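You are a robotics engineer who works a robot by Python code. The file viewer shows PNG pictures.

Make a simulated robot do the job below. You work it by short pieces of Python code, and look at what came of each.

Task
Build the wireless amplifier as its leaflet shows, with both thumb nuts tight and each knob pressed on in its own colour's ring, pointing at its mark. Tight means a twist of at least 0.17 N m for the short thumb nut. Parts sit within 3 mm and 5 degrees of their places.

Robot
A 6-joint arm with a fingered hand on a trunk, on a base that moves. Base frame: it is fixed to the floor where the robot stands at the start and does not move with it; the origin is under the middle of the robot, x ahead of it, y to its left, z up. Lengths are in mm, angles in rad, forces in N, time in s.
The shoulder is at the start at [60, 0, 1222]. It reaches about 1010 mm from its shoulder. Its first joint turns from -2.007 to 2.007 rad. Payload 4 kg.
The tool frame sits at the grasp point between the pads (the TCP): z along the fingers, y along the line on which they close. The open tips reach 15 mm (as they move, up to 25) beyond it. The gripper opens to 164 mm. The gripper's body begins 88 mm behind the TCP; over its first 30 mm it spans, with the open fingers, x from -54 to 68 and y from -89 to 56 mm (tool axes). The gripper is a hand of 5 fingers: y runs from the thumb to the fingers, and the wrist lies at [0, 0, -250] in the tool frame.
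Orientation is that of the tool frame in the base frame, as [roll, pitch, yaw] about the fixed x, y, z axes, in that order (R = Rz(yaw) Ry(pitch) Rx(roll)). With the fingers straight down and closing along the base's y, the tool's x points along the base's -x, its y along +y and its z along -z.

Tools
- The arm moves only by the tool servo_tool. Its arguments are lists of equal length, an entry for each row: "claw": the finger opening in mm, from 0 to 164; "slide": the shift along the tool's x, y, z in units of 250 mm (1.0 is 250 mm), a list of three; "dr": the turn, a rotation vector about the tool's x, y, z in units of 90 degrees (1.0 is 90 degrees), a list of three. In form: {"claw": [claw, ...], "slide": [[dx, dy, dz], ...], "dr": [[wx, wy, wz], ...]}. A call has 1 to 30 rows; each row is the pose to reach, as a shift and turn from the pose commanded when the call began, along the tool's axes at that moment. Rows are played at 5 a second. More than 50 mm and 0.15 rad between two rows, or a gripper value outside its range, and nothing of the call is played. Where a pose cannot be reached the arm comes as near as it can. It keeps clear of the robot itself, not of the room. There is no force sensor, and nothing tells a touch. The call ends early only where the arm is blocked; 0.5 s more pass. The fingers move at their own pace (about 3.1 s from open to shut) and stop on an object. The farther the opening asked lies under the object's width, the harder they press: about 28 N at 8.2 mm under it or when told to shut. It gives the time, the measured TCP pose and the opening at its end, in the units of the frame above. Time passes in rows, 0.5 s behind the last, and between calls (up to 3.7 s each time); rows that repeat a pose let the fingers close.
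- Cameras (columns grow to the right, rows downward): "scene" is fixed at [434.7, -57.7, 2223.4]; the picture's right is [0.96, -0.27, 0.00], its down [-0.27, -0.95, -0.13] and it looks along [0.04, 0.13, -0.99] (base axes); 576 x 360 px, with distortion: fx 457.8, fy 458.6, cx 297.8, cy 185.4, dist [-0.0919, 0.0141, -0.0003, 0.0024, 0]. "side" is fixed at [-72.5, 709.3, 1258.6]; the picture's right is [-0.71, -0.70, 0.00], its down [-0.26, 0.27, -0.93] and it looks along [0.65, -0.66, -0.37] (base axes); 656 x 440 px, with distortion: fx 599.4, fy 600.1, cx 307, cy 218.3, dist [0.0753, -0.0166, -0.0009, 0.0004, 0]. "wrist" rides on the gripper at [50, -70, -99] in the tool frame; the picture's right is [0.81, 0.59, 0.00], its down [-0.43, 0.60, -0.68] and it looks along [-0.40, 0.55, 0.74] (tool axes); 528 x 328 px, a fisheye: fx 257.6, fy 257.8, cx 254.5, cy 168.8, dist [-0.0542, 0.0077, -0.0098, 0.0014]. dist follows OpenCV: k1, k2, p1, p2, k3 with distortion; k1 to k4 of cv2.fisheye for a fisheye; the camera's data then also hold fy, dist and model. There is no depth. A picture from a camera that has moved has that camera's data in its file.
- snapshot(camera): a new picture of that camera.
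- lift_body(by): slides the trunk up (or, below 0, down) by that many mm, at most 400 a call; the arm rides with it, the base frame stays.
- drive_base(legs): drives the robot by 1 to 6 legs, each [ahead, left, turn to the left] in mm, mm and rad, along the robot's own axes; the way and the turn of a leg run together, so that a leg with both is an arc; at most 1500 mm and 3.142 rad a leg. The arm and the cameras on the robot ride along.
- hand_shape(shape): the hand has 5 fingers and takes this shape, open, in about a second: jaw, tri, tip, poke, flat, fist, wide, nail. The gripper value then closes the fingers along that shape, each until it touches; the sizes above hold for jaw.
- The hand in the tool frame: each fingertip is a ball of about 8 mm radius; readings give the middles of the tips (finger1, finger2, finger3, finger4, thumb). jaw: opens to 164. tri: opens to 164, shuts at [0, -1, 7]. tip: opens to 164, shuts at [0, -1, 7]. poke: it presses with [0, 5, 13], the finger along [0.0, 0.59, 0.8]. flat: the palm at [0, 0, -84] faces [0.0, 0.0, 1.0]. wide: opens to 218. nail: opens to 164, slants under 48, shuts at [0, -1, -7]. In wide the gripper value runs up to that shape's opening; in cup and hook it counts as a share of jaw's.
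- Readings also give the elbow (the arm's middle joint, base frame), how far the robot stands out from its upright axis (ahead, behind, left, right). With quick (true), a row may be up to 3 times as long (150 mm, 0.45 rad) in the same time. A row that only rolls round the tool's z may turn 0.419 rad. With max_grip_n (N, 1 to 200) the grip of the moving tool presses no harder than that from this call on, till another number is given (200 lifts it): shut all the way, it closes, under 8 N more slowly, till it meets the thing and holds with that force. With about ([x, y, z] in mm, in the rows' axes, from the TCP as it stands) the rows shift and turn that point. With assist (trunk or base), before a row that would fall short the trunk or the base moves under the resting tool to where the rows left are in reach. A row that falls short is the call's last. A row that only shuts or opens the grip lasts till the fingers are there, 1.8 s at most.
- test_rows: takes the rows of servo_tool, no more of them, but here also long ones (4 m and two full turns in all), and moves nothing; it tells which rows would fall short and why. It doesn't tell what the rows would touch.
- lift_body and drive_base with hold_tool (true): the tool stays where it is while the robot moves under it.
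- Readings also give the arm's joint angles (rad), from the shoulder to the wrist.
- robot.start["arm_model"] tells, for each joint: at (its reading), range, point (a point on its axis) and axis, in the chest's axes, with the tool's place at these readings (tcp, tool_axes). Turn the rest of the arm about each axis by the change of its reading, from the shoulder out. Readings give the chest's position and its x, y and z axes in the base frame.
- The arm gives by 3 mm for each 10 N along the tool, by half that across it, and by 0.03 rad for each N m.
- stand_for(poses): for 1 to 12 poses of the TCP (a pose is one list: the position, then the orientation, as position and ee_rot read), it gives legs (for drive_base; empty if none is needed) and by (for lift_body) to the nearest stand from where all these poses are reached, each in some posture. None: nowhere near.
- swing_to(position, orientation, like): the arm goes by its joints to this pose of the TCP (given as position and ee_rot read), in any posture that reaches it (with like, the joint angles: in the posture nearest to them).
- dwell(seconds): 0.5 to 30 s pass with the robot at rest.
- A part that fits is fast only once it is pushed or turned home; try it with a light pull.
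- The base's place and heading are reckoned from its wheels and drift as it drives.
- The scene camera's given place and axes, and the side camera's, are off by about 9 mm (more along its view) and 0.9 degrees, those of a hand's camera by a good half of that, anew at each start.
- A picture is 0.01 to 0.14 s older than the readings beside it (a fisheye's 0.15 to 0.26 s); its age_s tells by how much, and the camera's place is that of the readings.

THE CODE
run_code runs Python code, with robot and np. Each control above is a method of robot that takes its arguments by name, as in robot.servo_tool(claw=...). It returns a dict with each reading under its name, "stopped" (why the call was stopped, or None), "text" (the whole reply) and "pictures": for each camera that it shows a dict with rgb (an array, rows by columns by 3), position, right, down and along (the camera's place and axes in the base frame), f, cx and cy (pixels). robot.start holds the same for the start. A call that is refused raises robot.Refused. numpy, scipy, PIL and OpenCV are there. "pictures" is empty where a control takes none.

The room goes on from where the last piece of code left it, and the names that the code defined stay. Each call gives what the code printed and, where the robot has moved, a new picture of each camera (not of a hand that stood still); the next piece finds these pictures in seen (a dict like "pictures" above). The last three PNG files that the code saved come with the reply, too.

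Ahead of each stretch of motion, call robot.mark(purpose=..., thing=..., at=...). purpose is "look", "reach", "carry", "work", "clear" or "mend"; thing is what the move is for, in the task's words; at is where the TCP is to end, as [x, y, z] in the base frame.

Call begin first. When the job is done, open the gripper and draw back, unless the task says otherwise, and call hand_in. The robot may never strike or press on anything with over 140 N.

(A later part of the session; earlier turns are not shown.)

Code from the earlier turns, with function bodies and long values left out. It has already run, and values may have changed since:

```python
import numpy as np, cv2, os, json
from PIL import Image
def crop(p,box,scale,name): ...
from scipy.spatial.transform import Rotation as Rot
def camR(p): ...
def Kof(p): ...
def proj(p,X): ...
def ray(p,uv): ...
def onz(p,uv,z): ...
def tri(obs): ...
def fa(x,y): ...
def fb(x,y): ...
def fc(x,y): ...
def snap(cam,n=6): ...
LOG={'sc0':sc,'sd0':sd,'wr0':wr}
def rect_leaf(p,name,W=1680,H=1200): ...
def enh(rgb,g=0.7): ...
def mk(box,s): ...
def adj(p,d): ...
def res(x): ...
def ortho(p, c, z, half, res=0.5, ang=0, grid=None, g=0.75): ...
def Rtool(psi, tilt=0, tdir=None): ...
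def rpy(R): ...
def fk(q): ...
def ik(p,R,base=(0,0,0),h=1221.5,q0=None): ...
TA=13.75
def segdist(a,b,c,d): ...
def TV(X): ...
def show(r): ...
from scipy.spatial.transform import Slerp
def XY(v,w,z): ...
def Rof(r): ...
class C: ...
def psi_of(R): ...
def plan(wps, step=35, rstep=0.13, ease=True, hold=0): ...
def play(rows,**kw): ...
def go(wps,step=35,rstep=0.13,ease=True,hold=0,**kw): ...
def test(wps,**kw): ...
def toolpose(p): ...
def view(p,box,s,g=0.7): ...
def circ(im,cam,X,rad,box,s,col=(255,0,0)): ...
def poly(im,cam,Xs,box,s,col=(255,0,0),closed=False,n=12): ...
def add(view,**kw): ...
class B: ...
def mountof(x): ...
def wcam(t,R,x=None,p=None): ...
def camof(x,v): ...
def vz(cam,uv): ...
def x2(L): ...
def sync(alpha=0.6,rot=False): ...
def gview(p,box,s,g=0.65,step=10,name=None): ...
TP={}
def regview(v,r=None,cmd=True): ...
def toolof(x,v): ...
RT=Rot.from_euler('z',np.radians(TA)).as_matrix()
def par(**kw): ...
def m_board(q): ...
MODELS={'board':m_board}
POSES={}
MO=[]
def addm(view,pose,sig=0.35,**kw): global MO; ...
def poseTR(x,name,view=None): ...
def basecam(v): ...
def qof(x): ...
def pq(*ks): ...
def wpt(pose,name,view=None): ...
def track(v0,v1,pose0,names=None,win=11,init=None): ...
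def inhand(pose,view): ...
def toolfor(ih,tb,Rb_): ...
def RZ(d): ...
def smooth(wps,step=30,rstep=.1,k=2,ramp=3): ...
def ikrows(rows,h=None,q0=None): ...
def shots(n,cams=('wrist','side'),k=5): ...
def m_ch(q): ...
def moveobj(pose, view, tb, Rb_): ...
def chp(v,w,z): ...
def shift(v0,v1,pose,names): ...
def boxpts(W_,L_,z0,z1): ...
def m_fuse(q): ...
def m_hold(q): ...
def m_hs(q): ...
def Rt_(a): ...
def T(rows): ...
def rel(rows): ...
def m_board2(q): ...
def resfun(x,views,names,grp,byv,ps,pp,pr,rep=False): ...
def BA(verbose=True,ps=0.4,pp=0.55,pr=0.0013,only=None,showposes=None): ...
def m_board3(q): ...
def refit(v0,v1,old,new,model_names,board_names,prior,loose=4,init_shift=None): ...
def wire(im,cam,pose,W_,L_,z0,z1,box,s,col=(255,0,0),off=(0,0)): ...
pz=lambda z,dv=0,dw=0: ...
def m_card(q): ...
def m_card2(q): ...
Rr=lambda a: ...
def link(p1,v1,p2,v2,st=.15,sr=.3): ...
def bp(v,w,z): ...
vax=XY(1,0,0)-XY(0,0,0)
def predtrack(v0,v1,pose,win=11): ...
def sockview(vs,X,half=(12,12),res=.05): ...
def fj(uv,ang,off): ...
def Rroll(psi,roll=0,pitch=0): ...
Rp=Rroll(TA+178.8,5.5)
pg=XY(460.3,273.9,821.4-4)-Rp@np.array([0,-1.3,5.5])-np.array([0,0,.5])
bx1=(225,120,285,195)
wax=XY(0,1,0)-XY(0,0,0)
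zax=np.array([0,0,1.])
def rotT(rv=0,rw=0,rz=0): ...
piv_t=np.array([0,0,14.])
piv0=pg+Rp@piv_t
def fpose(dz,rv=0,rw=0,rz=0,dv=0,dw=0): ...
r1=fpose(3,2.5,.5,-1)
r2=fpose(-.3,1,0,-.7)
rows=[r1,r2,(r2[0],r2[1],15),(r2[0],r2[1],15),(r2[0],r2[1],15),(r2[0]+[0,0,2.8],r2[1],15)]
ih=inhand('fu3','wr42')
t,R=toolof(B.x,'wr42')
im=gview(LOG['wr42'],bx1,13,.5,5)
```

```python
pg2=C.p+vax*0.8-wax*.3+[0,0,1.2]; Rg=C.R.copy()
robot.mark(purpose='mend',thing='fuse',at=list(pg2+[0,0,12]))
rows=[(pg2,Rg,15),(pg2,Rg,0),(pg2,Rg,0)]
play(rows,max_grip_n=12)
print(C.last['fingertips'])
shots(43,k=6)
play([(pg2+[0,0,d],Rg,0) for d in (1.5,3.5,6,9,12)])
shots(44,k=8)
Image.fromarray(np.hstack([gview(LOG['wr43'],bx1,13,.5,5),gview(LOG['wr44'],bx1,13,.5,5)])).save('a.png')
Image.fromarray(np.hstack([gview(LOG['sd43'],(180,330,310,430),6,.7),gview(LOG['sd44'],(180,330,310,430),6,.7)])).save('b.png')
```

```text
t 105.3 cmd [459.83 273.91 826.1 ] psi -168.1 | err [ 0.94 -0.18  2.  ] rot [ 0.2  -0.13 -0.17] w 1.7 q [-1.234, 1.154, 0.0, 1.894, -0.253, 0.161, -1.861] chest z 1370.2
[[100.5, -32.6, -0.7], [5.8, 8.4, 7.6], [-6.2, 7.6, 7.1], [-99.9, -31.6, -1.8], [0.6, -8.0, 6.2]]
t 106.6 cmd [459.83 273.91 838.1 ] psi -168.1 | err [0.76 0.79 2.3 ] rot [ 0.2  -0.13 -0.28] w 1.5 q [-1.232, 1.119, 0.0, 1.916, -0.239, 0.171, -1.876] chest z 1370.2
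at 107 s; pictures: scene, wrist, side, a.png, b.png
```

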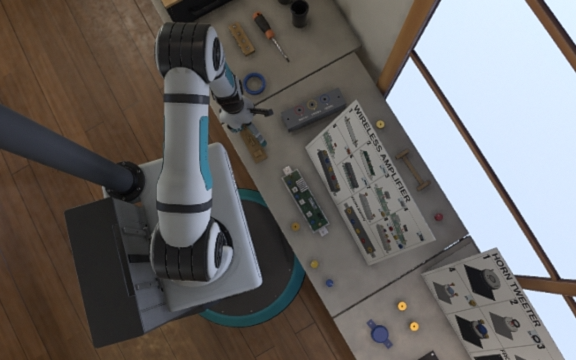

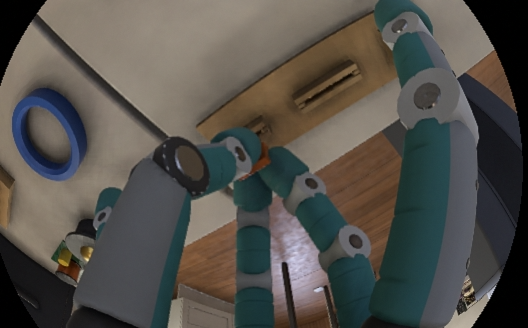

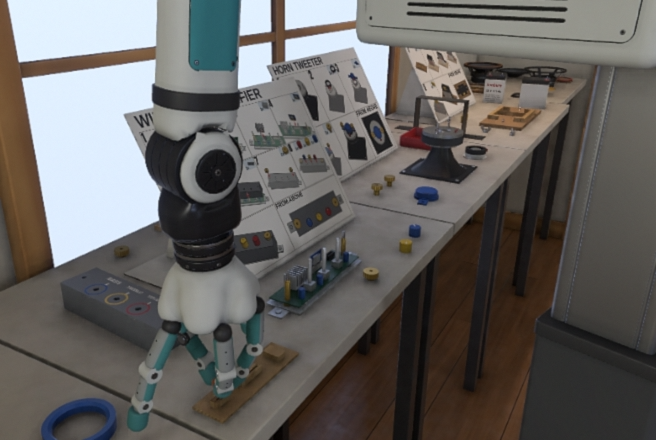

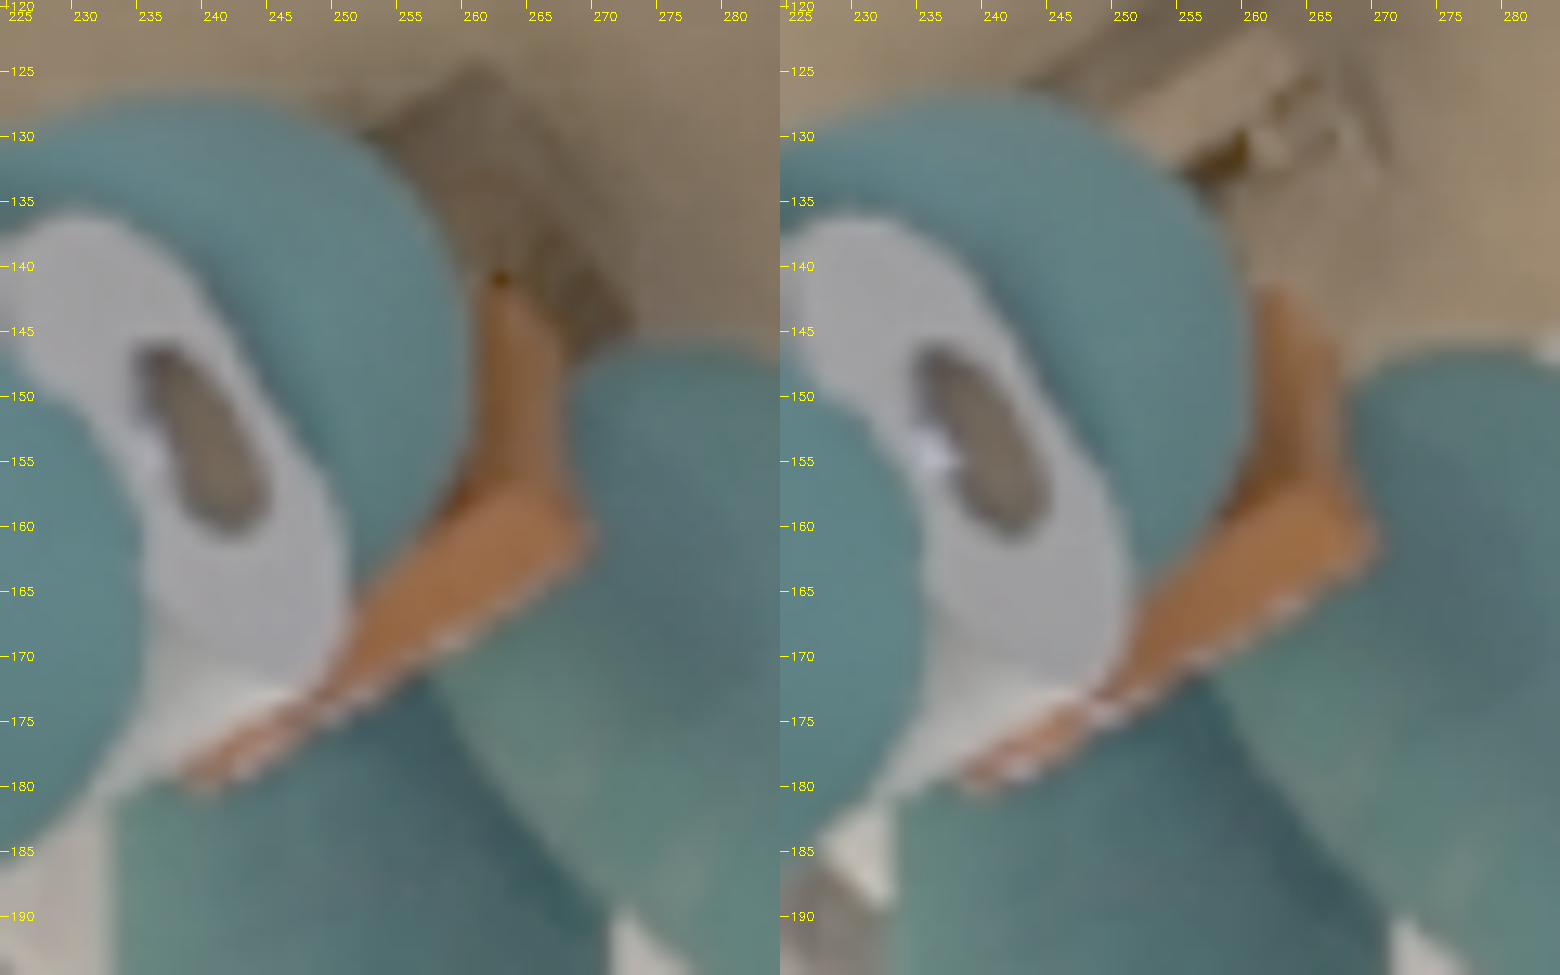

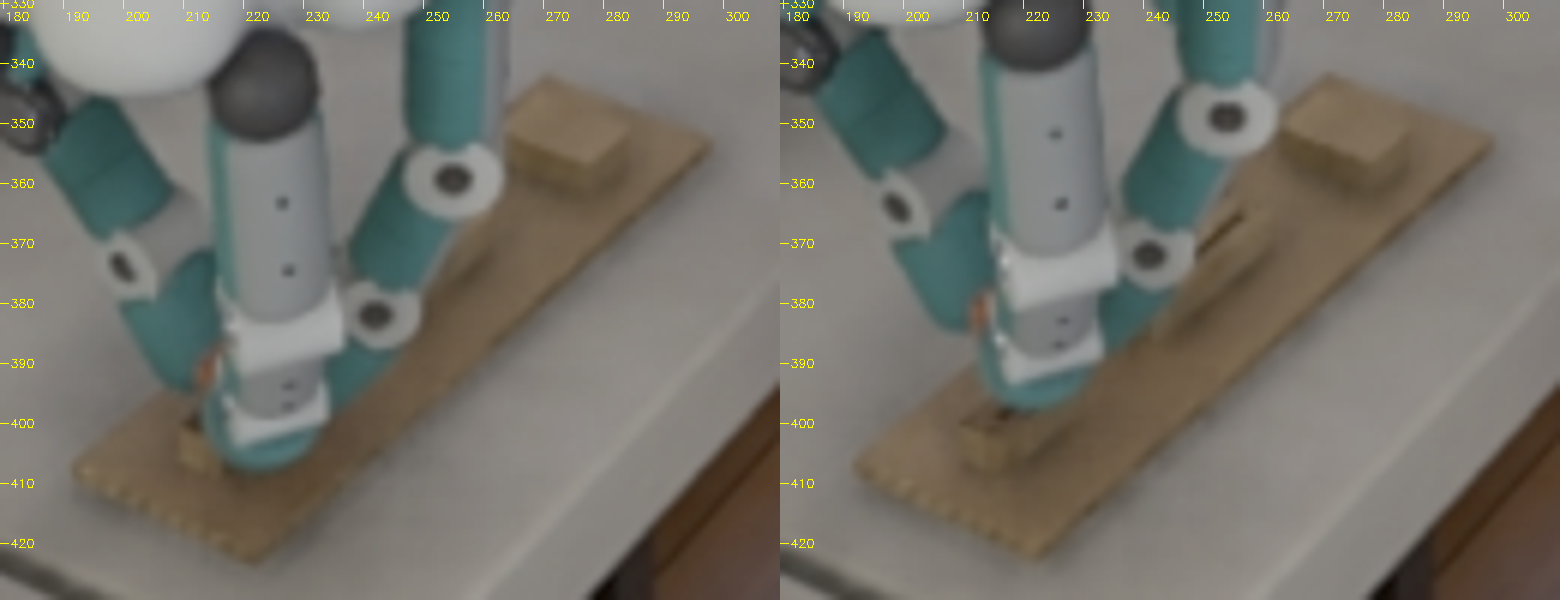

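```python
POSES['fu4']=dict(model='fuse',prior=[460,274,835,0,0,-2],sig=[10,10,3,3,5,5])
addm('wr44','fu4',0.4,tFL=(240.4,181.2),tFR=(271.2,161.3),tBR=(264.6,155.0),bBR=(262.8,140.6),bFR=(268.3,146.3))
BA(verbose=['wr44'],showposes=['fu3','fu4'])
ihf=inhand('fu4','wr44'); print(ihf[0]); print(ihf[1]); print('blades',ihf[0]+ihf[1]@np.array([0,0,-19.]))
ims=[]
for v in ['wr5','wr14','wr17','wr21','wr24','wr37']:
    cam=B.cam.get(v) or wcam(*TP[v]); u=proj(cam,bp(14.1,-66.4,5))[0].round().astype(int); b=(u[0]-30,u[1]-25,u[0]+30,u[1]+25)
    im=gview(LOG[v],b,9,.45); wire(im,cam,'bs2',B.q['fW'],B.q['fL'],0,B.q['fh'],b,9,(255,0,0),off=(B.q['fv'],B.q['fw'])); ims.append(im)
Image.fromarray(np.vstack([np.hstack(ims[:3]),np.hstack(ims[3:])])).save('a.png')
pq('fv','fw','fL','fW','fh')
```

```text
wr44 fu4 rms 0.15 {} d [-0.   -0.   -0.05] [-0. -0. -0.]
mount [-0.47  1.94 11.09] [-0.16  0.37  0.13] +- [0.25 0.27 0.89] [0.06 0.06 0.08]
fu3 [460.41 272.98 823.72   1.86   3.2   -0.98] +- [1.03 0.82 1.48 0.91 1.19 0.8 ]
fu4 [461.47 273.7  836.55   0.25   1.52  -0.06] +- [1.06 0.82 1.51 0.87 1.16 0.91]
[ 0.22 -1.17  2.85]
[[-0.04 -1.    0.08]
 [-1.    0.04 -0.03]
 [ 0.03 -0.08 -1.  ]]
blades [-1.24 -0.63 21.79]
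{'fv': (14.15, 0.27), 'fw': (-66.45, 0.48), 'fL': (10.92, 0.4), 'fW': (4.08, 0.23), 'fh': (7.52, 0.56)}
at 107 s; pictures: a.png
```

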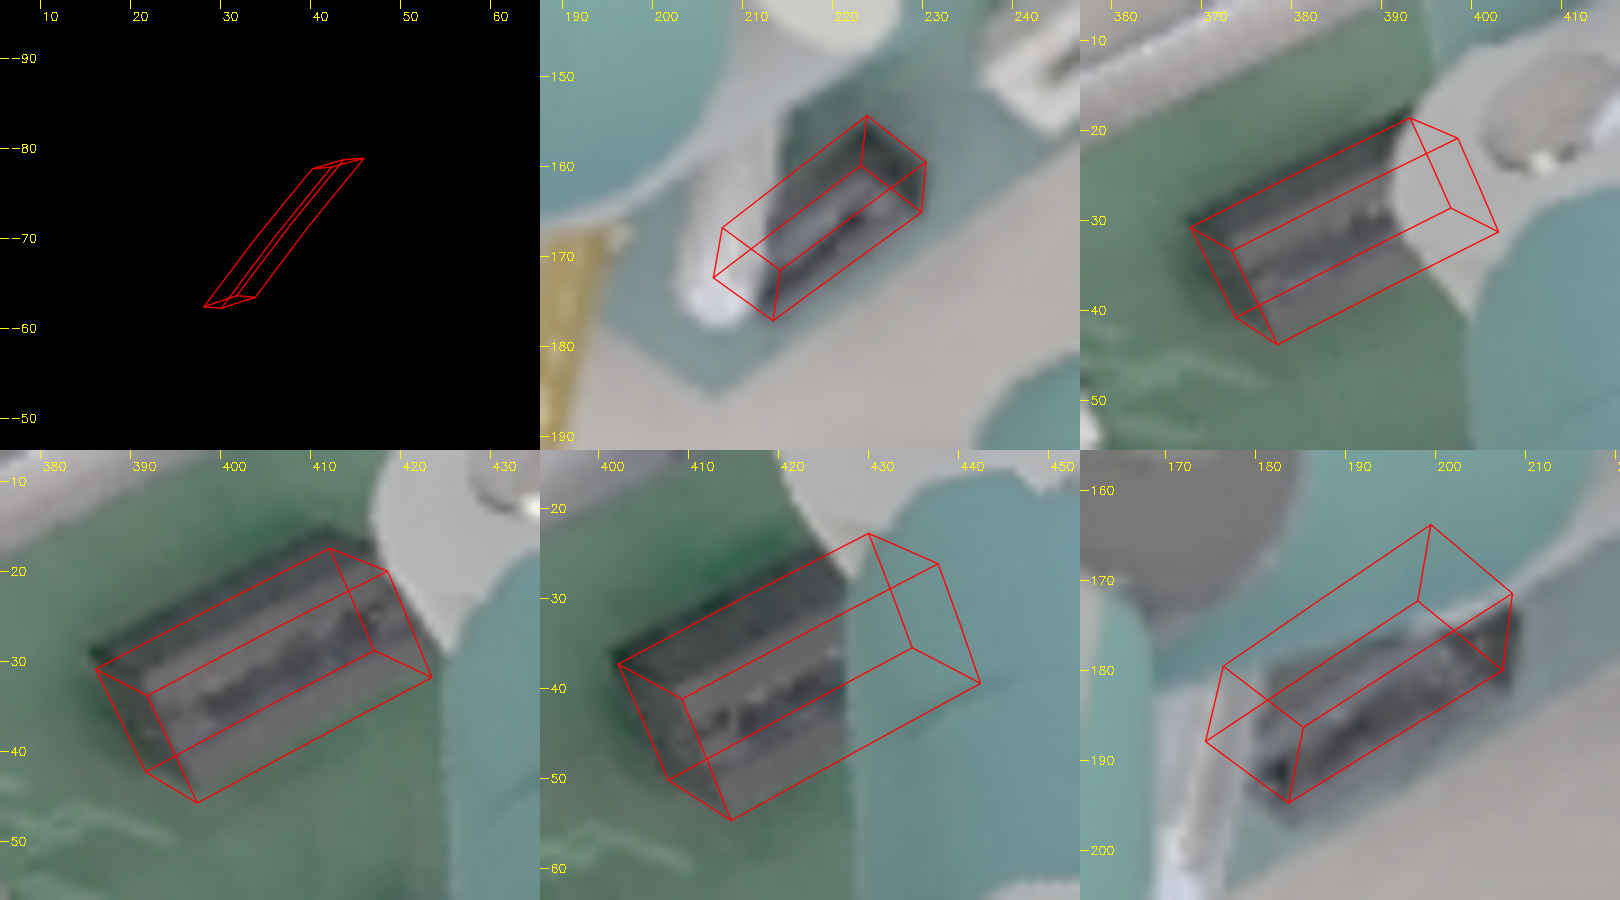

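```python
Rfu=RT@Rot.from_euler('xyz',[0,0,179.9],degrees=True).as_matrix()
S=bp(14.15,-66.45,7.6); print(TV(S))
pt,Rt=toolfor(ihf,S+[0,0,19+13],Rfu); print(TV(pt),psi_of(Rt),TV(Rt[:,2]))
pt=pt-[0,0,.8]
v_,w_,z_=TV(pt)[0]
wps=[(XY(460,273,856),Rroll(TA+178,3),0),(XY(460,262,880),Rtool(TA+176),0),(XY(460,200,902),Rtool(168),0),(XY(470,85,912),Rtool(112),0),(XY(492,-30,910),Rtool(56),0),(XY(v_-4,w_+4,896),Rtool(psi_of(Rt)+1),0),(XY(v_,w_,872),Rt,0),(pt,Rt,0)]
rows=smooth(wps,step=32,rstep=.135,k=2,ramp=2)
print(len(rows)); ikrows(rows); print(T(rows[:30]))
print(np.max([np.linalg.norm(Rot.from_matrix(a[1].T@b[1]).as_rotvec()) for a,b in zip(rows[:-1],rows[1:])]))
```

```text
[[ 524.03 -100.59  816.09]]
[[ 525.27 -101.08  850.88]] 11.517006015530638 [[-0.03  0.08 -1.  ]]
28
[460. 272. 848.] [-1.23  1.1   0.    1.94 -0.2   0.16 -1.92] 0.0
[460. 267. 868.] [-1.21  1.04 -0.    2.01 -0.11  0.12 -2.01] 0.0
[460. 249. 884.] [-1.17  0.98  0.    2.09  0.01  0.07 -2.07] 0.0
[460. 227. 892.] [-1.13  0.95 -0.    2.16  0.01  0.04 -1.98] 0.0
[460. 206. 900.] [-1.1   0.92 -0.    2.21  0.04  0.01 -1.91] 0.0
[461. 188. 903.] [-1.06  0.91 -0.    2.25 -0.03 -0.01 -1.74] 0.0
[462. 172. 904.] [-1.02  0.9  -0.    2.28 -0.01 -0.04 -1.66] 0.0
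[464. 157. 906.] [-0.98  0.89  0.    2.31 -0.01 -0.06 -1.57] 0.0
[465. 141. 907.] [-0.94  0.89  0.    2.33 -0.   -0.08 -1.48] 0.0
[467. 125. 909.] [-0.9   0.88 -0.    2.36 -0.   -0.1  -1.39] 0.0
[468. 109. 910.] [-0.85  0.88  0.    2.38 -0.   -0.12 -1.31] 0.0
[469.  94. 911.] [-0.8   0.87  0.    2.4  -0.   -0.13 -1.22] 0.0
[471.  78. 912.] [-0.75  0.87 -0.    2.42 -0.   -0.15 -1.14] 0.0
[474.  62. 912.] [-0.7   0.87 -0.    2.43 -0.   -0.16 -1.07] 0.0
[477.  46. 911.] [-0.64  0.88  0.    2.43 -0.   -0.17 -0.99] 0.0
[480.  31. 911.] [-0.58  0.88  0.    2.44 -0.   -0.18 -0.92] 0.0
[483.  15. 911.] [-0.52  0.88 -0.    2.44 -0.   -0.18 -0.84] 0.0
[486.  -1. 911.] [-0.46  0.88  0.    2.45 -0.   -0.18 -0.77] 0.0
[489. -17. 910.] [-0.39  0.88 -0.    2.44 -0.   -0.19 -0.7 ] 0.0
[493. -31. 909.] [-0.34  0.88  0.    2.44 -0.   -0.18 -0.62] 0.0
[498. -44. 907.] [-0.29  0.89  0.    2.43 -0.   -0.18 -0.54] 0.0
[503. -55. 905.] [-0.25  0.9   0.    2.41  0.   -0.17 -0.45] 0.0
[508. -67. 902.] [-0.2   0.91 -0.    2.39  0.   -0.16 -0.36] 0.0
[513. -79. 900.] [-0.16  0.91 -0.    2.37  0.   -0.15 -0.26] 0.0
[519. -91. 897.] [-0.12  0.92 -0.    2.35  0.   -0.13 -0.17] 0.0
[523. -99. 881.] [-0.06  0.98  0.    2.29 -0.4  -0.11  0.24] 0.0
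[ 525. -101.  861.] [-0.03  1.04 -0.    2.24 -0.63 -0.12  0.46] 0.0
[ 525. -101.  850.] [-0.03  1.07 -0.    2.22 -0.58 -0.13  0.41] 0.0
every row is in reach
0.1337242146750096
at 107 s; pictures: scene, wrist, side
```

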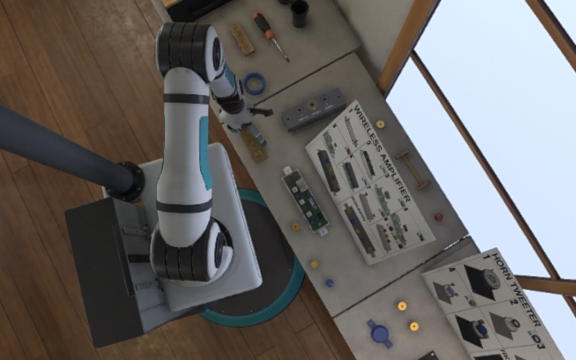

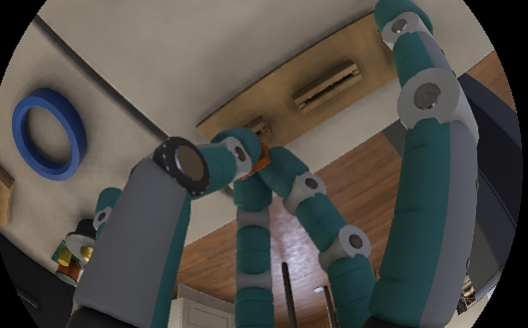

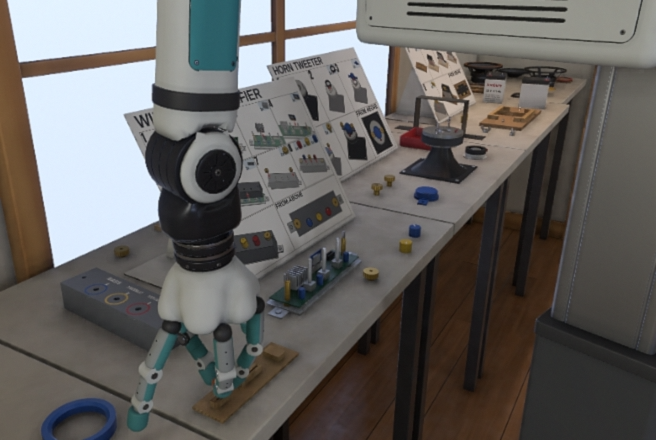

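```python
def mixR(A,Bm,f): return Slerp([0,1],Rot.from_matrix(np.array([A,Bm])))(f).as_matrix()
Rv=Rtool(psi_of(Rt))
rows=rows[:25]+[(XY(v_-2,w_+3,892),mixR(Rv,Rt,.3),0),(XY(v_-.3,w_+.5,884),mixR(Rv,Rt,.65),0),(XY(v_,w_,873),Rt,0),(XY(v_,w_,860),Rt,0),(pt,Rt,0)]
robot.mark(purpose='carry',thing='fuse',at=list(pt))
play(rows)
print(C.last['fingertips'])
shots(45,k=8)
bx2=(215,90,305,195)
im=gview(LOG['wr45'],bx2,9,.45,10); cam=wcam(*TP['wr45']); im2=im.copy(); wire(im2,cam,'bs2',B.q['fW'],B.q['fL'],0,B.q['fh'],bx2,9,(255,0,0),off=(B.q['fv'],B.q['fw']))
Image.fromarray(np.hstack([im,im2])).save('a.png')
Image.fromarray(gview(LOG['sd45'],(280,200,380,300),9,.6)).save('b.png')
```

```text
t 113.0 cmd [ 525.27 -101.08  850.08] psi 11.5 | err [ 0.73 -1.07  1.62] rot [0.29 0.09 0.03] w 1.5 q [-0.026, 1.065, 0.0, 2.227, -0.621, -0.133, 0.438] chest z 1368.4
[[89.4, -28.2, 4.6], [5.0, 7.5, 6.1], [-7.1, 8.0, 7.4], [-88.8, -28.5, 5.1], [0.6, -8.0, 6.2]]
at 113 s; pictures: scene, wrist, side, a.png, b.png
```

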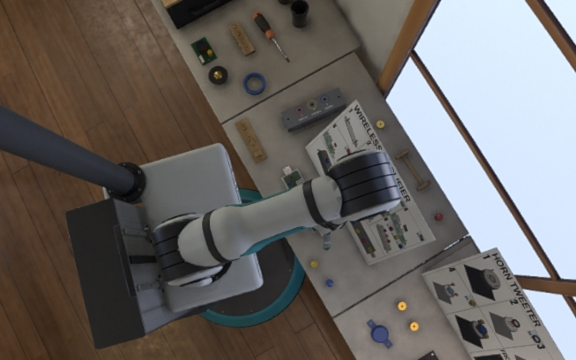

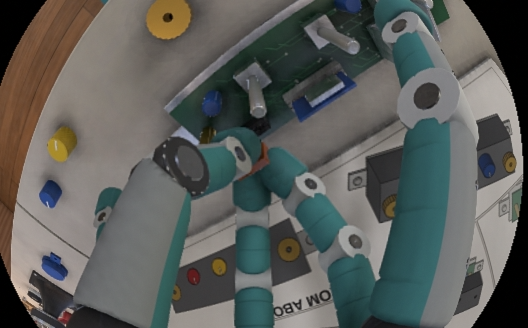

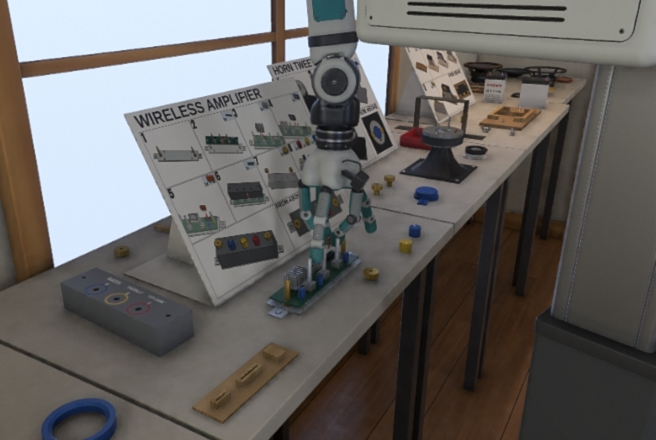

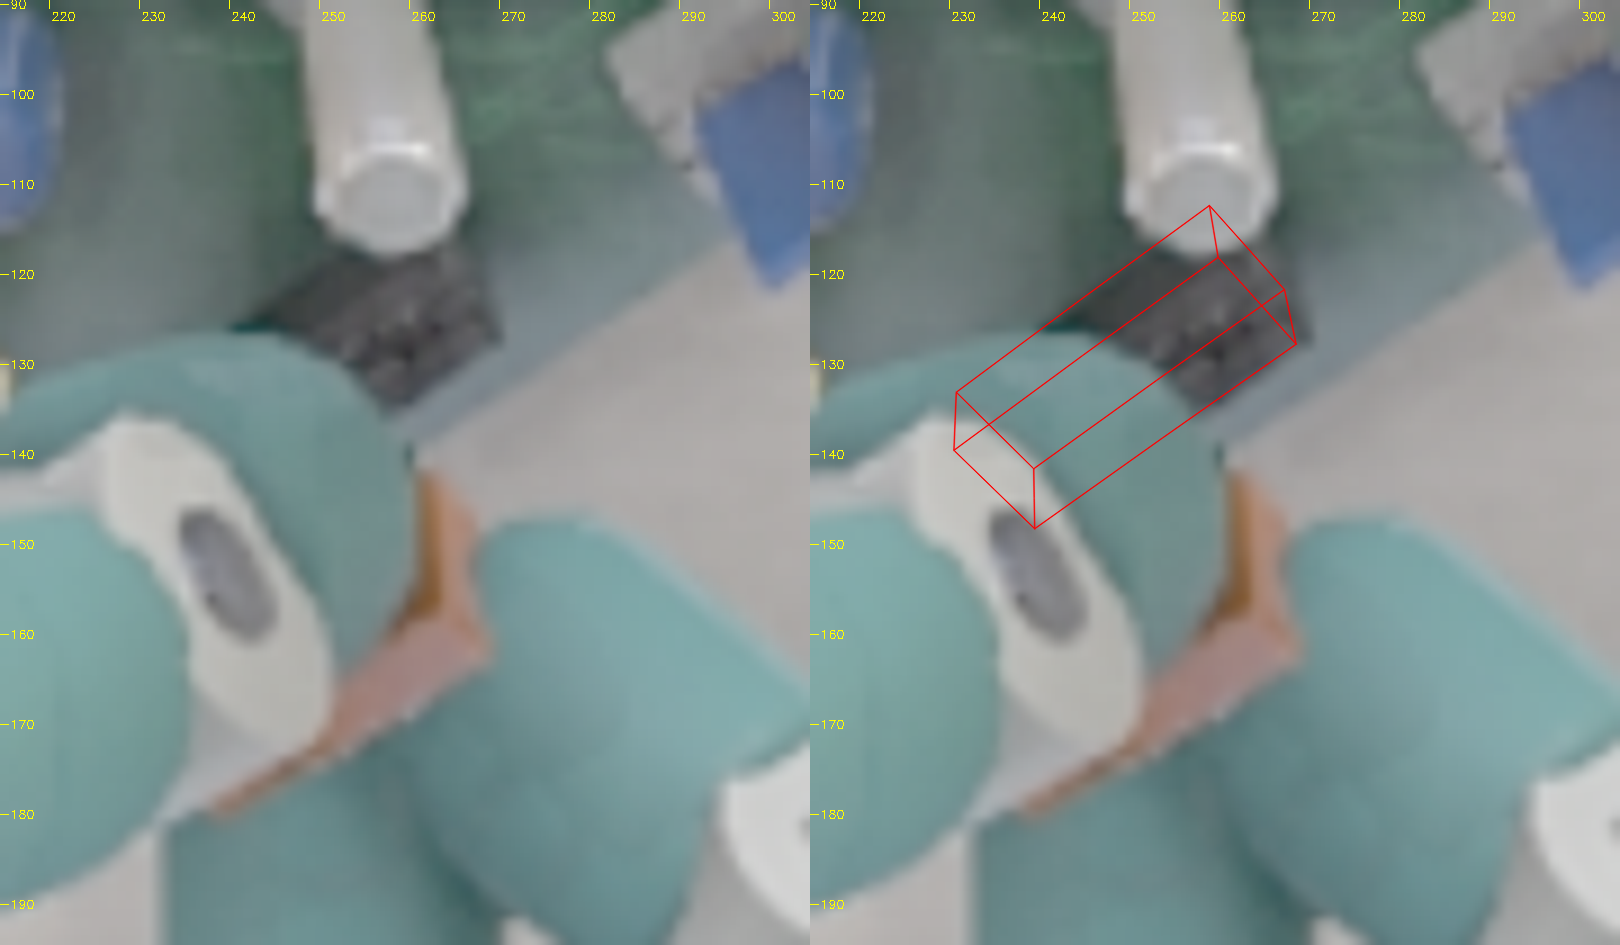

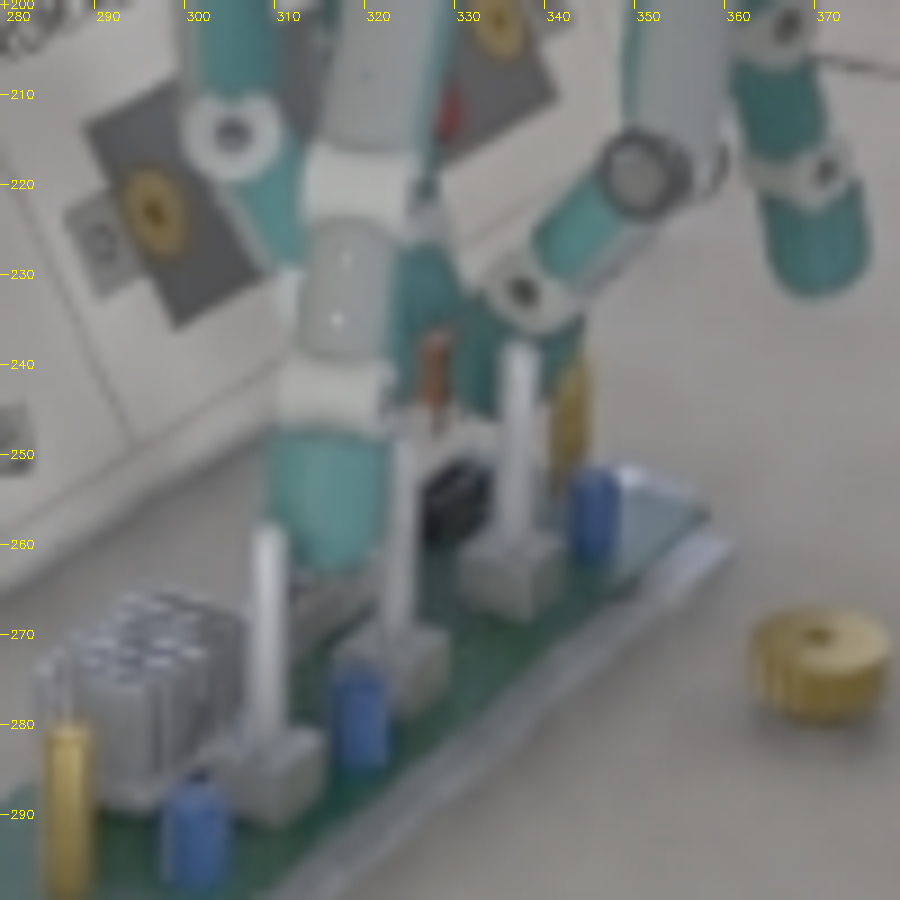

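```python
cam=wcam(*TP['wr45']); bx3=(150,0,380,150); s=7
im=gview(LOG['wr45'],bx3,s,.5,10)
M=MODELS['board'](B.q)
for k in M:
    u=proj(cam,wpt('bs2',k))[0]
    if bx3[0]<u[0]<bx3[2] and bx3[1]<u[1]<bx3[3]:
        q=((u-bx3[:2]+.5)*s).astype(int); cv2.circle(im,tuple(q),2,(255,0,0),-1); cv2.putText(im,k,(q[0]+3,q[1]-3),0,.4,(255,255,0),1)
Image.fromarray(im).save('a.png')
Image.fromarray(gview(LOG['wr45'],bx3,s,.5,10)).save('b.png')
```

```text
at 113 s; pictures: a.png, b.png
```

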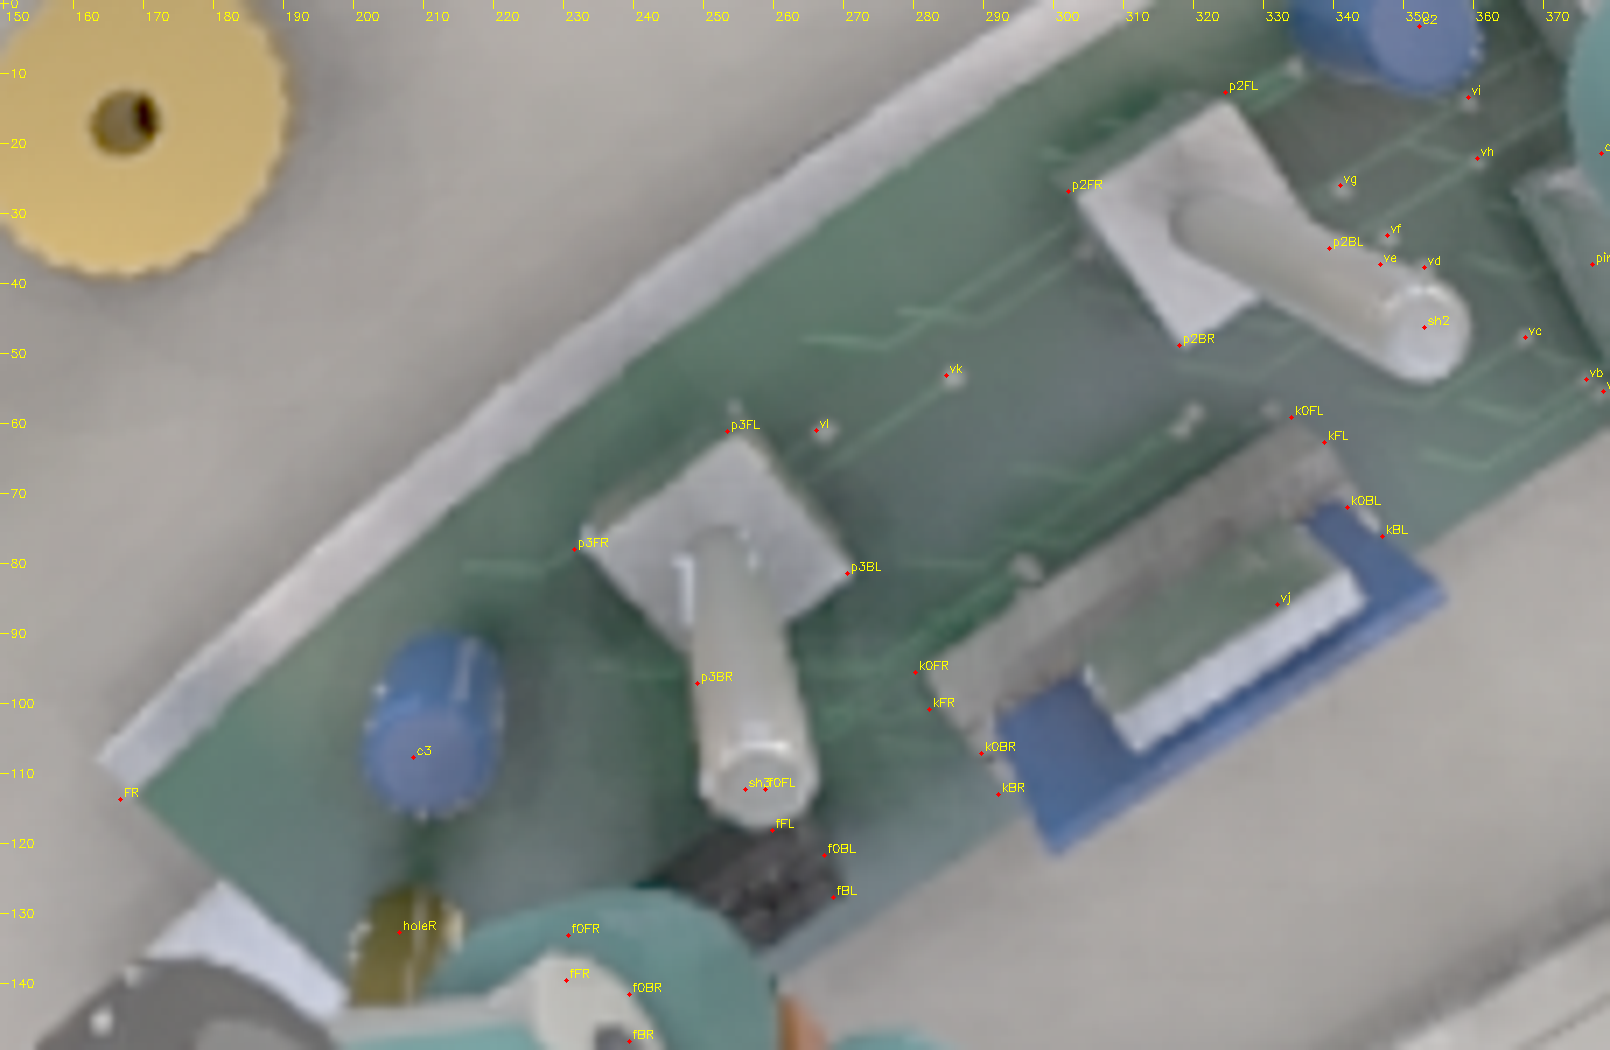

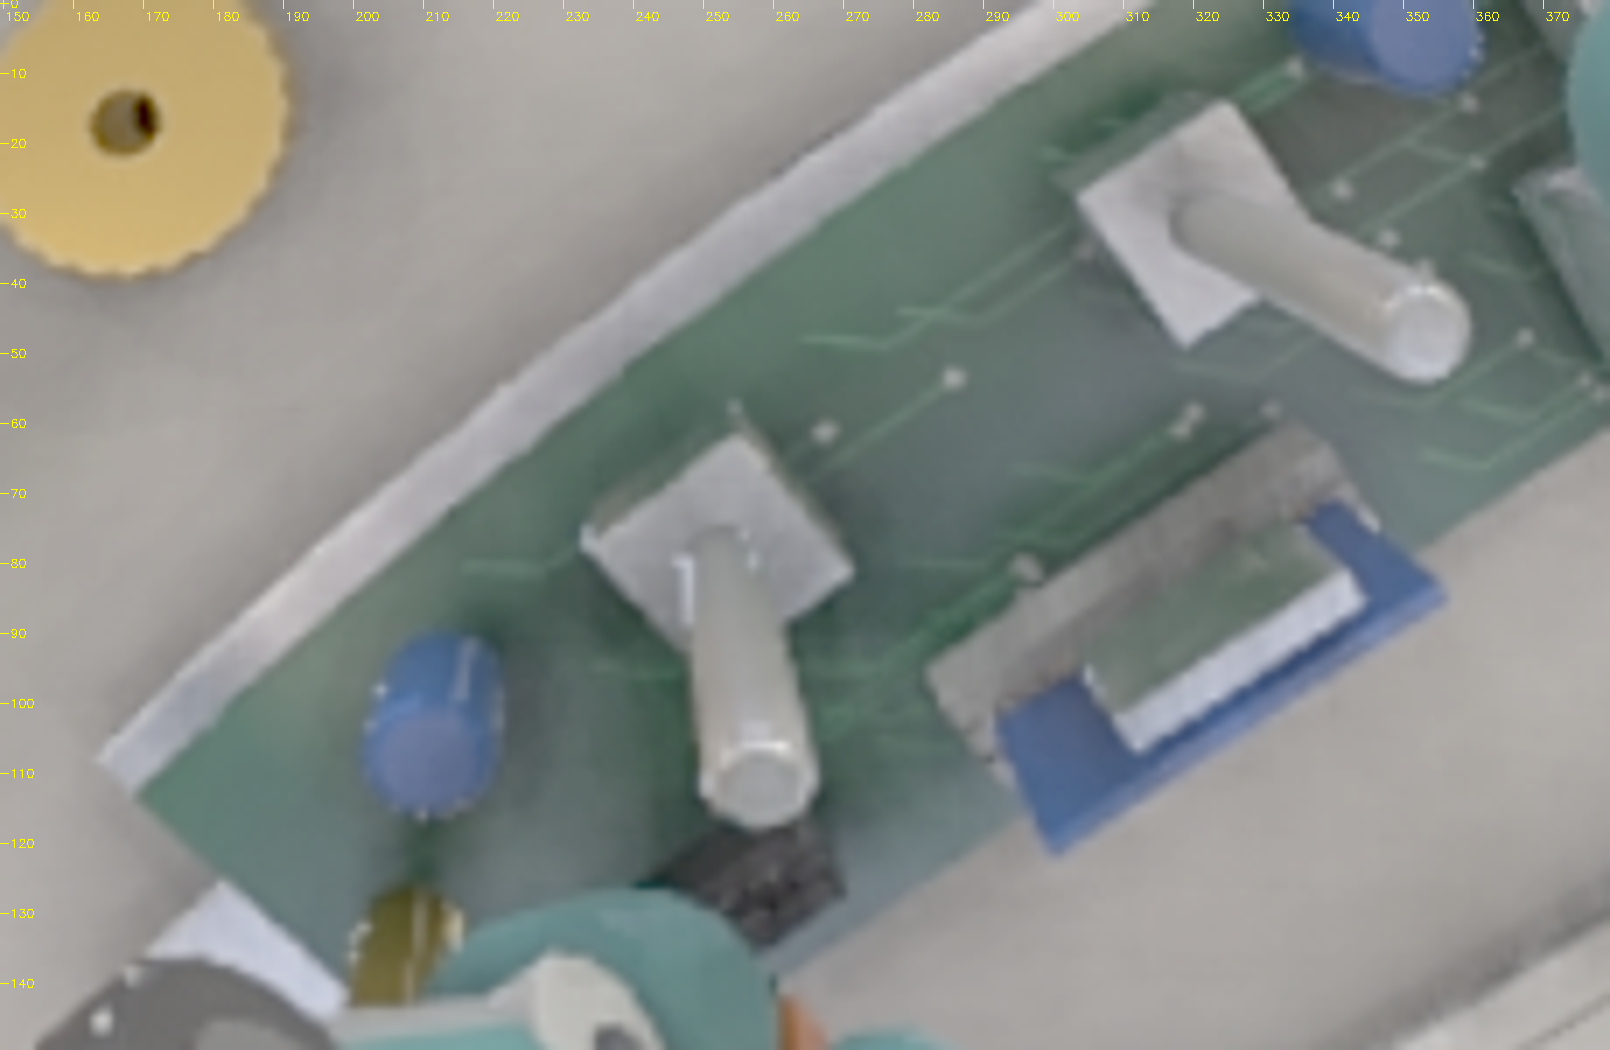

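```python
g=mk((150,0),7)
POSES['bs3']=dict(model='board',prior=[510.0,-34.15,808.7,0,0,-.1],sig=[1,1,3,0.1,0.1,.6])
addm('wr45','bs3',0.4,vk=g(954,377),vl=g(825,432),vg=g(1342,189),vf=g(1389,237),vh=g(1477,163),vi=g(1468,103),vc=g(1525,337),p3FL=g(738,431),p3BL=g(855,572),p3FR=g(580,543),p2FR=g(1076,199),p2FL=g(1227,98),p2BR=g(1185,349),sh3=g(760,784),sh2=g(1426,328),FR=g(133,797),k0FR=g(925,669),k0FL=g(1293,420),fBL=g(848,893),c3=g(424,763))
g2=mk((215,90),9)
POSES['fu5']=dict(model='fuse',prior=[524,-100,848,0,0,180],sig=[10,10,3,3,5,5])
addm('wr45','fu5',0.4,tFR=g2(498,657),tBR=g2(441,604),bBR=g2(428,463),bFR=g2(480,510),tFL=g2(222,826))
print(sorted({(m[0],m[1]) for m in MO if m[0] in('wr14','wr17','wr21','wr24','wr37','wr5')}))
o=predtrack('wr34','wr37','bs2'); addm('wr37','bs3',0.5,**{k:v for k,v in o.items() if k not in('p2FR','p1BL')})
BA(verbose=['wr45','wr37'],showposes=['bs2','bs3','fu5'])
ims=[]
for v,ps in [('wr21','bs2'),('wr37','bs3')]:
    cam=B.cam.get(v) or wcam(*TP[v]); u=proj(cam,bp(14.1,-66.4,5))[0].round().astype(int); b=(u[0]-28,u[1]-25,u[0]+28,u[1]+25); print(b)
    im=gview(LOG[v],b,14,.45,5); ims.append(im)
Image.fromarray(np.hstack(ims)).save('a.png')
```

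```text
[('wr14', 'bs'), ('wr14', 'ch'), ('wr17', 'bs'), ('wr17', 'ch'), ('wr17', 'hs2'), ('wr21', 'bs'), ('wr21', 'ch'), ('wr24', 'bs'), ('wr24', 'hs8'), ('wr5', 'b0')]
lost vk 0.59
wr45 bs3 rms 0.26 {'p3FR': [0.8, 0.8]} d [-0.15 -0.29  1.39] [ 0.03  0.02 -0.  ]
wr45 fu5 rms 0.18 {} d [-0.15 -0.29  1.39] [ 0.03  0.02 -0.  ]
wr37 bs3 rms 0.20 {} d [-0.01  0.19 -1.87] [-0.01 -0.02  0.01]
mount [-0.51  1.95 11.22] [-0.16  0.38  0.13] +- [0.25 0.26 0.83] [0.06 0.05 0.08]
bs2 [510.03 -34.1  808.41  -0.02   0.03  -0.16] +- [0.32 0.36 0.83 0.08 0.08 0.12]
bs3 [510.61 -33.98 808.49  -0.02   0.01  -0.08] +- [0.42 0.4  0.98 0.08 0.08 0.14]
fu5 [ 524.11 -101.7   849.68   -2.99   -1.7   180.07] +- [0.94 0.7  1.48 0.9  1.17 0.91]
(np.int64(378), np.int64(7), np.int64(434), np.int64(57))
(np.int64(162), np.int64(158), np.int64(218), np.int64(208))
at 113 s; pictures: a.png
```

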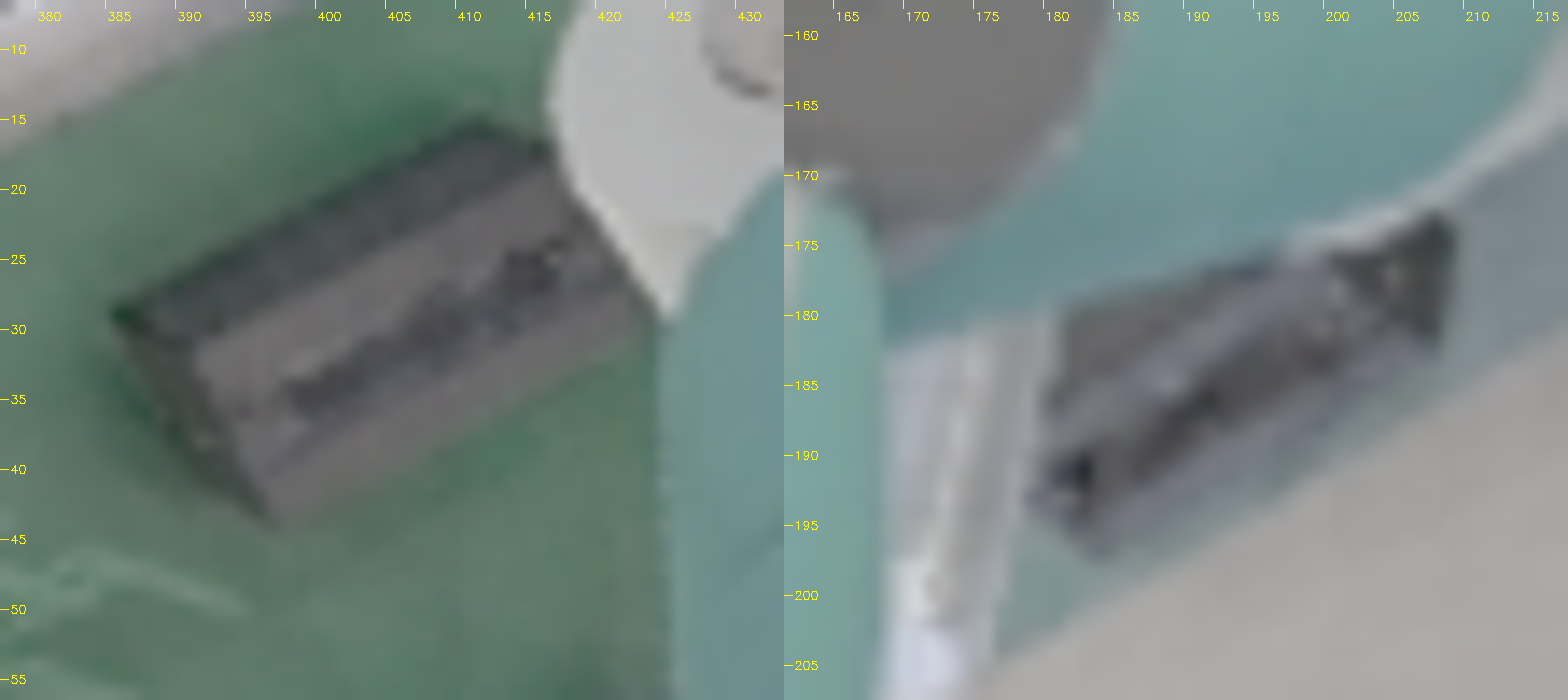

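```python
addm('wr21','bs',0.5,f0BL=(385.3,28.6),fBL=(391.2,31.3),fFL=(397.0,44.6),f0BR=(412.0,14.8))
addm('wr37','bs3',0.5,fBL=(208.3,182.4),f0BL=(209.6,173.0),fBR=(184.0,197.8))
for k in ['fu1','fu2','fu3','fu4','fu5']: POSES[k]['sig'][2]=12
BA(verbose=['wr45','wr37','wr21'],showposes=['bs2','bs3','fu4','fu5'])
pq('fv','fw','fL','fW','fh','fuL','fuT','fuH')
def bp(v,w,z): return wpt('bs3',(v,w,z))
S=bp(B.q['fv'],B.q['fw'],B.q['fh']); print('sock',TV(S))
for p_,v in (('fu4','wr44'),('fu5','wr45')):
    ih=inhand(p_,v); print(ih[0],ih[0]+ih[1]@np.array([0,0,-12.6]),ih[0]+ih[1]@np.array([0,0,-19.])); 
print('blade',TV(wpt('fu5',(0,0,-19))),'top',TV(wpt('fu5',(0,0,0))))
t,R=toolof(B.x,'wr45'); print('tcp',TV(t))
for f in C.last['fingertips']: print(TV(t+R@np.array(f)))
b=(315,225,345,262); im=gview(snap('side',20),b,22,.6,5); im2=im.copy()
wire(im2,B.cam['sd'],'fu5',2.4,9.4,0,-12.6,b,22,(0,0,255)); wire(im2,B.cam['sd'],'fu5',.4,7.3,-12.6,-19,b,22,(0,255,255)); wire(im2,B.cam['sd'],'bs3',B.q['fW'],B.q['fL'],0,B.q['fh'],b,22,(255,0,0),off=(B.q['fv'],B.q['fw']))
Image.fromarray(np.hstack([im,im2])).save('a.png')
```

```text
wr21 bs rms 0.29 {'kFL': [-0.8, -0.5]} d [ 0.53  0.31 -0.94] [ 0.03 -0.01  0.  ]
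wr21 ch rms 0.40 {} d [ 0.53  0.31 -0.94] [ 0.03 -0.01  0.  ]
wr45 bs3 rms 0.26 {'p3FR': [0.8, 0.8]} d [-0.16 -0.29  1.46] [ 0.04  0.03 -0.01]
wr45 fu5 rms 0.18 {} d [-0.16 -0.29  1.46] [ 0.04  0.03 -0.01]
wr37 bs3 rms 0.29 {'f0BL': [-0.0, 1.1]} d [-0.02  0.2  -1.6 ] [-0.02 -0.04  0.02]
mount [-0.48  1.96 10.81] [-0.17  0.37  0.13] +- [0.25 0.26 0.91] [0.06 0.05 0.08]
bs2 [510.07 -34.1  808.86  -0.03   0.03  -0.15] +- [0.32 0.36 0.91 0.08 0.08 0.12]
fu4 [461.88 273.44 837.55   0.28   1.67   0.02] +- [1.13 0.85 1.76 0.87 1.15 0.9 ]
bs3 [510.68 -34.01 808.95  -0.     0.03  -0.13] +- [0.42 0.4  1.05 0.08 0.08 0.13]
fu5 [ 523.59 -101.35  851.02   -2.96   -1.61  180.05] +- [1.02 0.74 1.78 0.9  1.17 0.91]
{'fv': (14.32, 0.19), 'fw': (-66.5, 0.24), 'fL': (11.22, 0.16), 'fW': (4.28, 0.15), 'fh': (7.42, 0.28), 'fuL': (9.35, 0.11), 'fuT': (2.38, 0.06), 'fuH': (12.6, 0.24)}
sock [[ 524.86 -100.54  816.36]]
[ 0.54 -1.6   1.92] [-0.44 -1.2  14.47] [-0.93 -1.   20.85]
[-0.08 -1.71  1.61] [-0.49 -1.71 14.21] [-0.71 -1.7  20.6 ]
blade [[ 523.06 -100.37  832.06]] top [[ 523.59 -101.35  851.02]]
tcp [[ 525.35 -101.47  852.58]]
[[500.79 -10.96 856.31]]
[[532.88 -96.27 846.69]]
[[ 532.84 -108.23  844.37]]
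[[ 493.04 -188.34  840.99]]
[[ 517.21 -100.04  846.7 ]]
at 113 s; pictures: a.png
```

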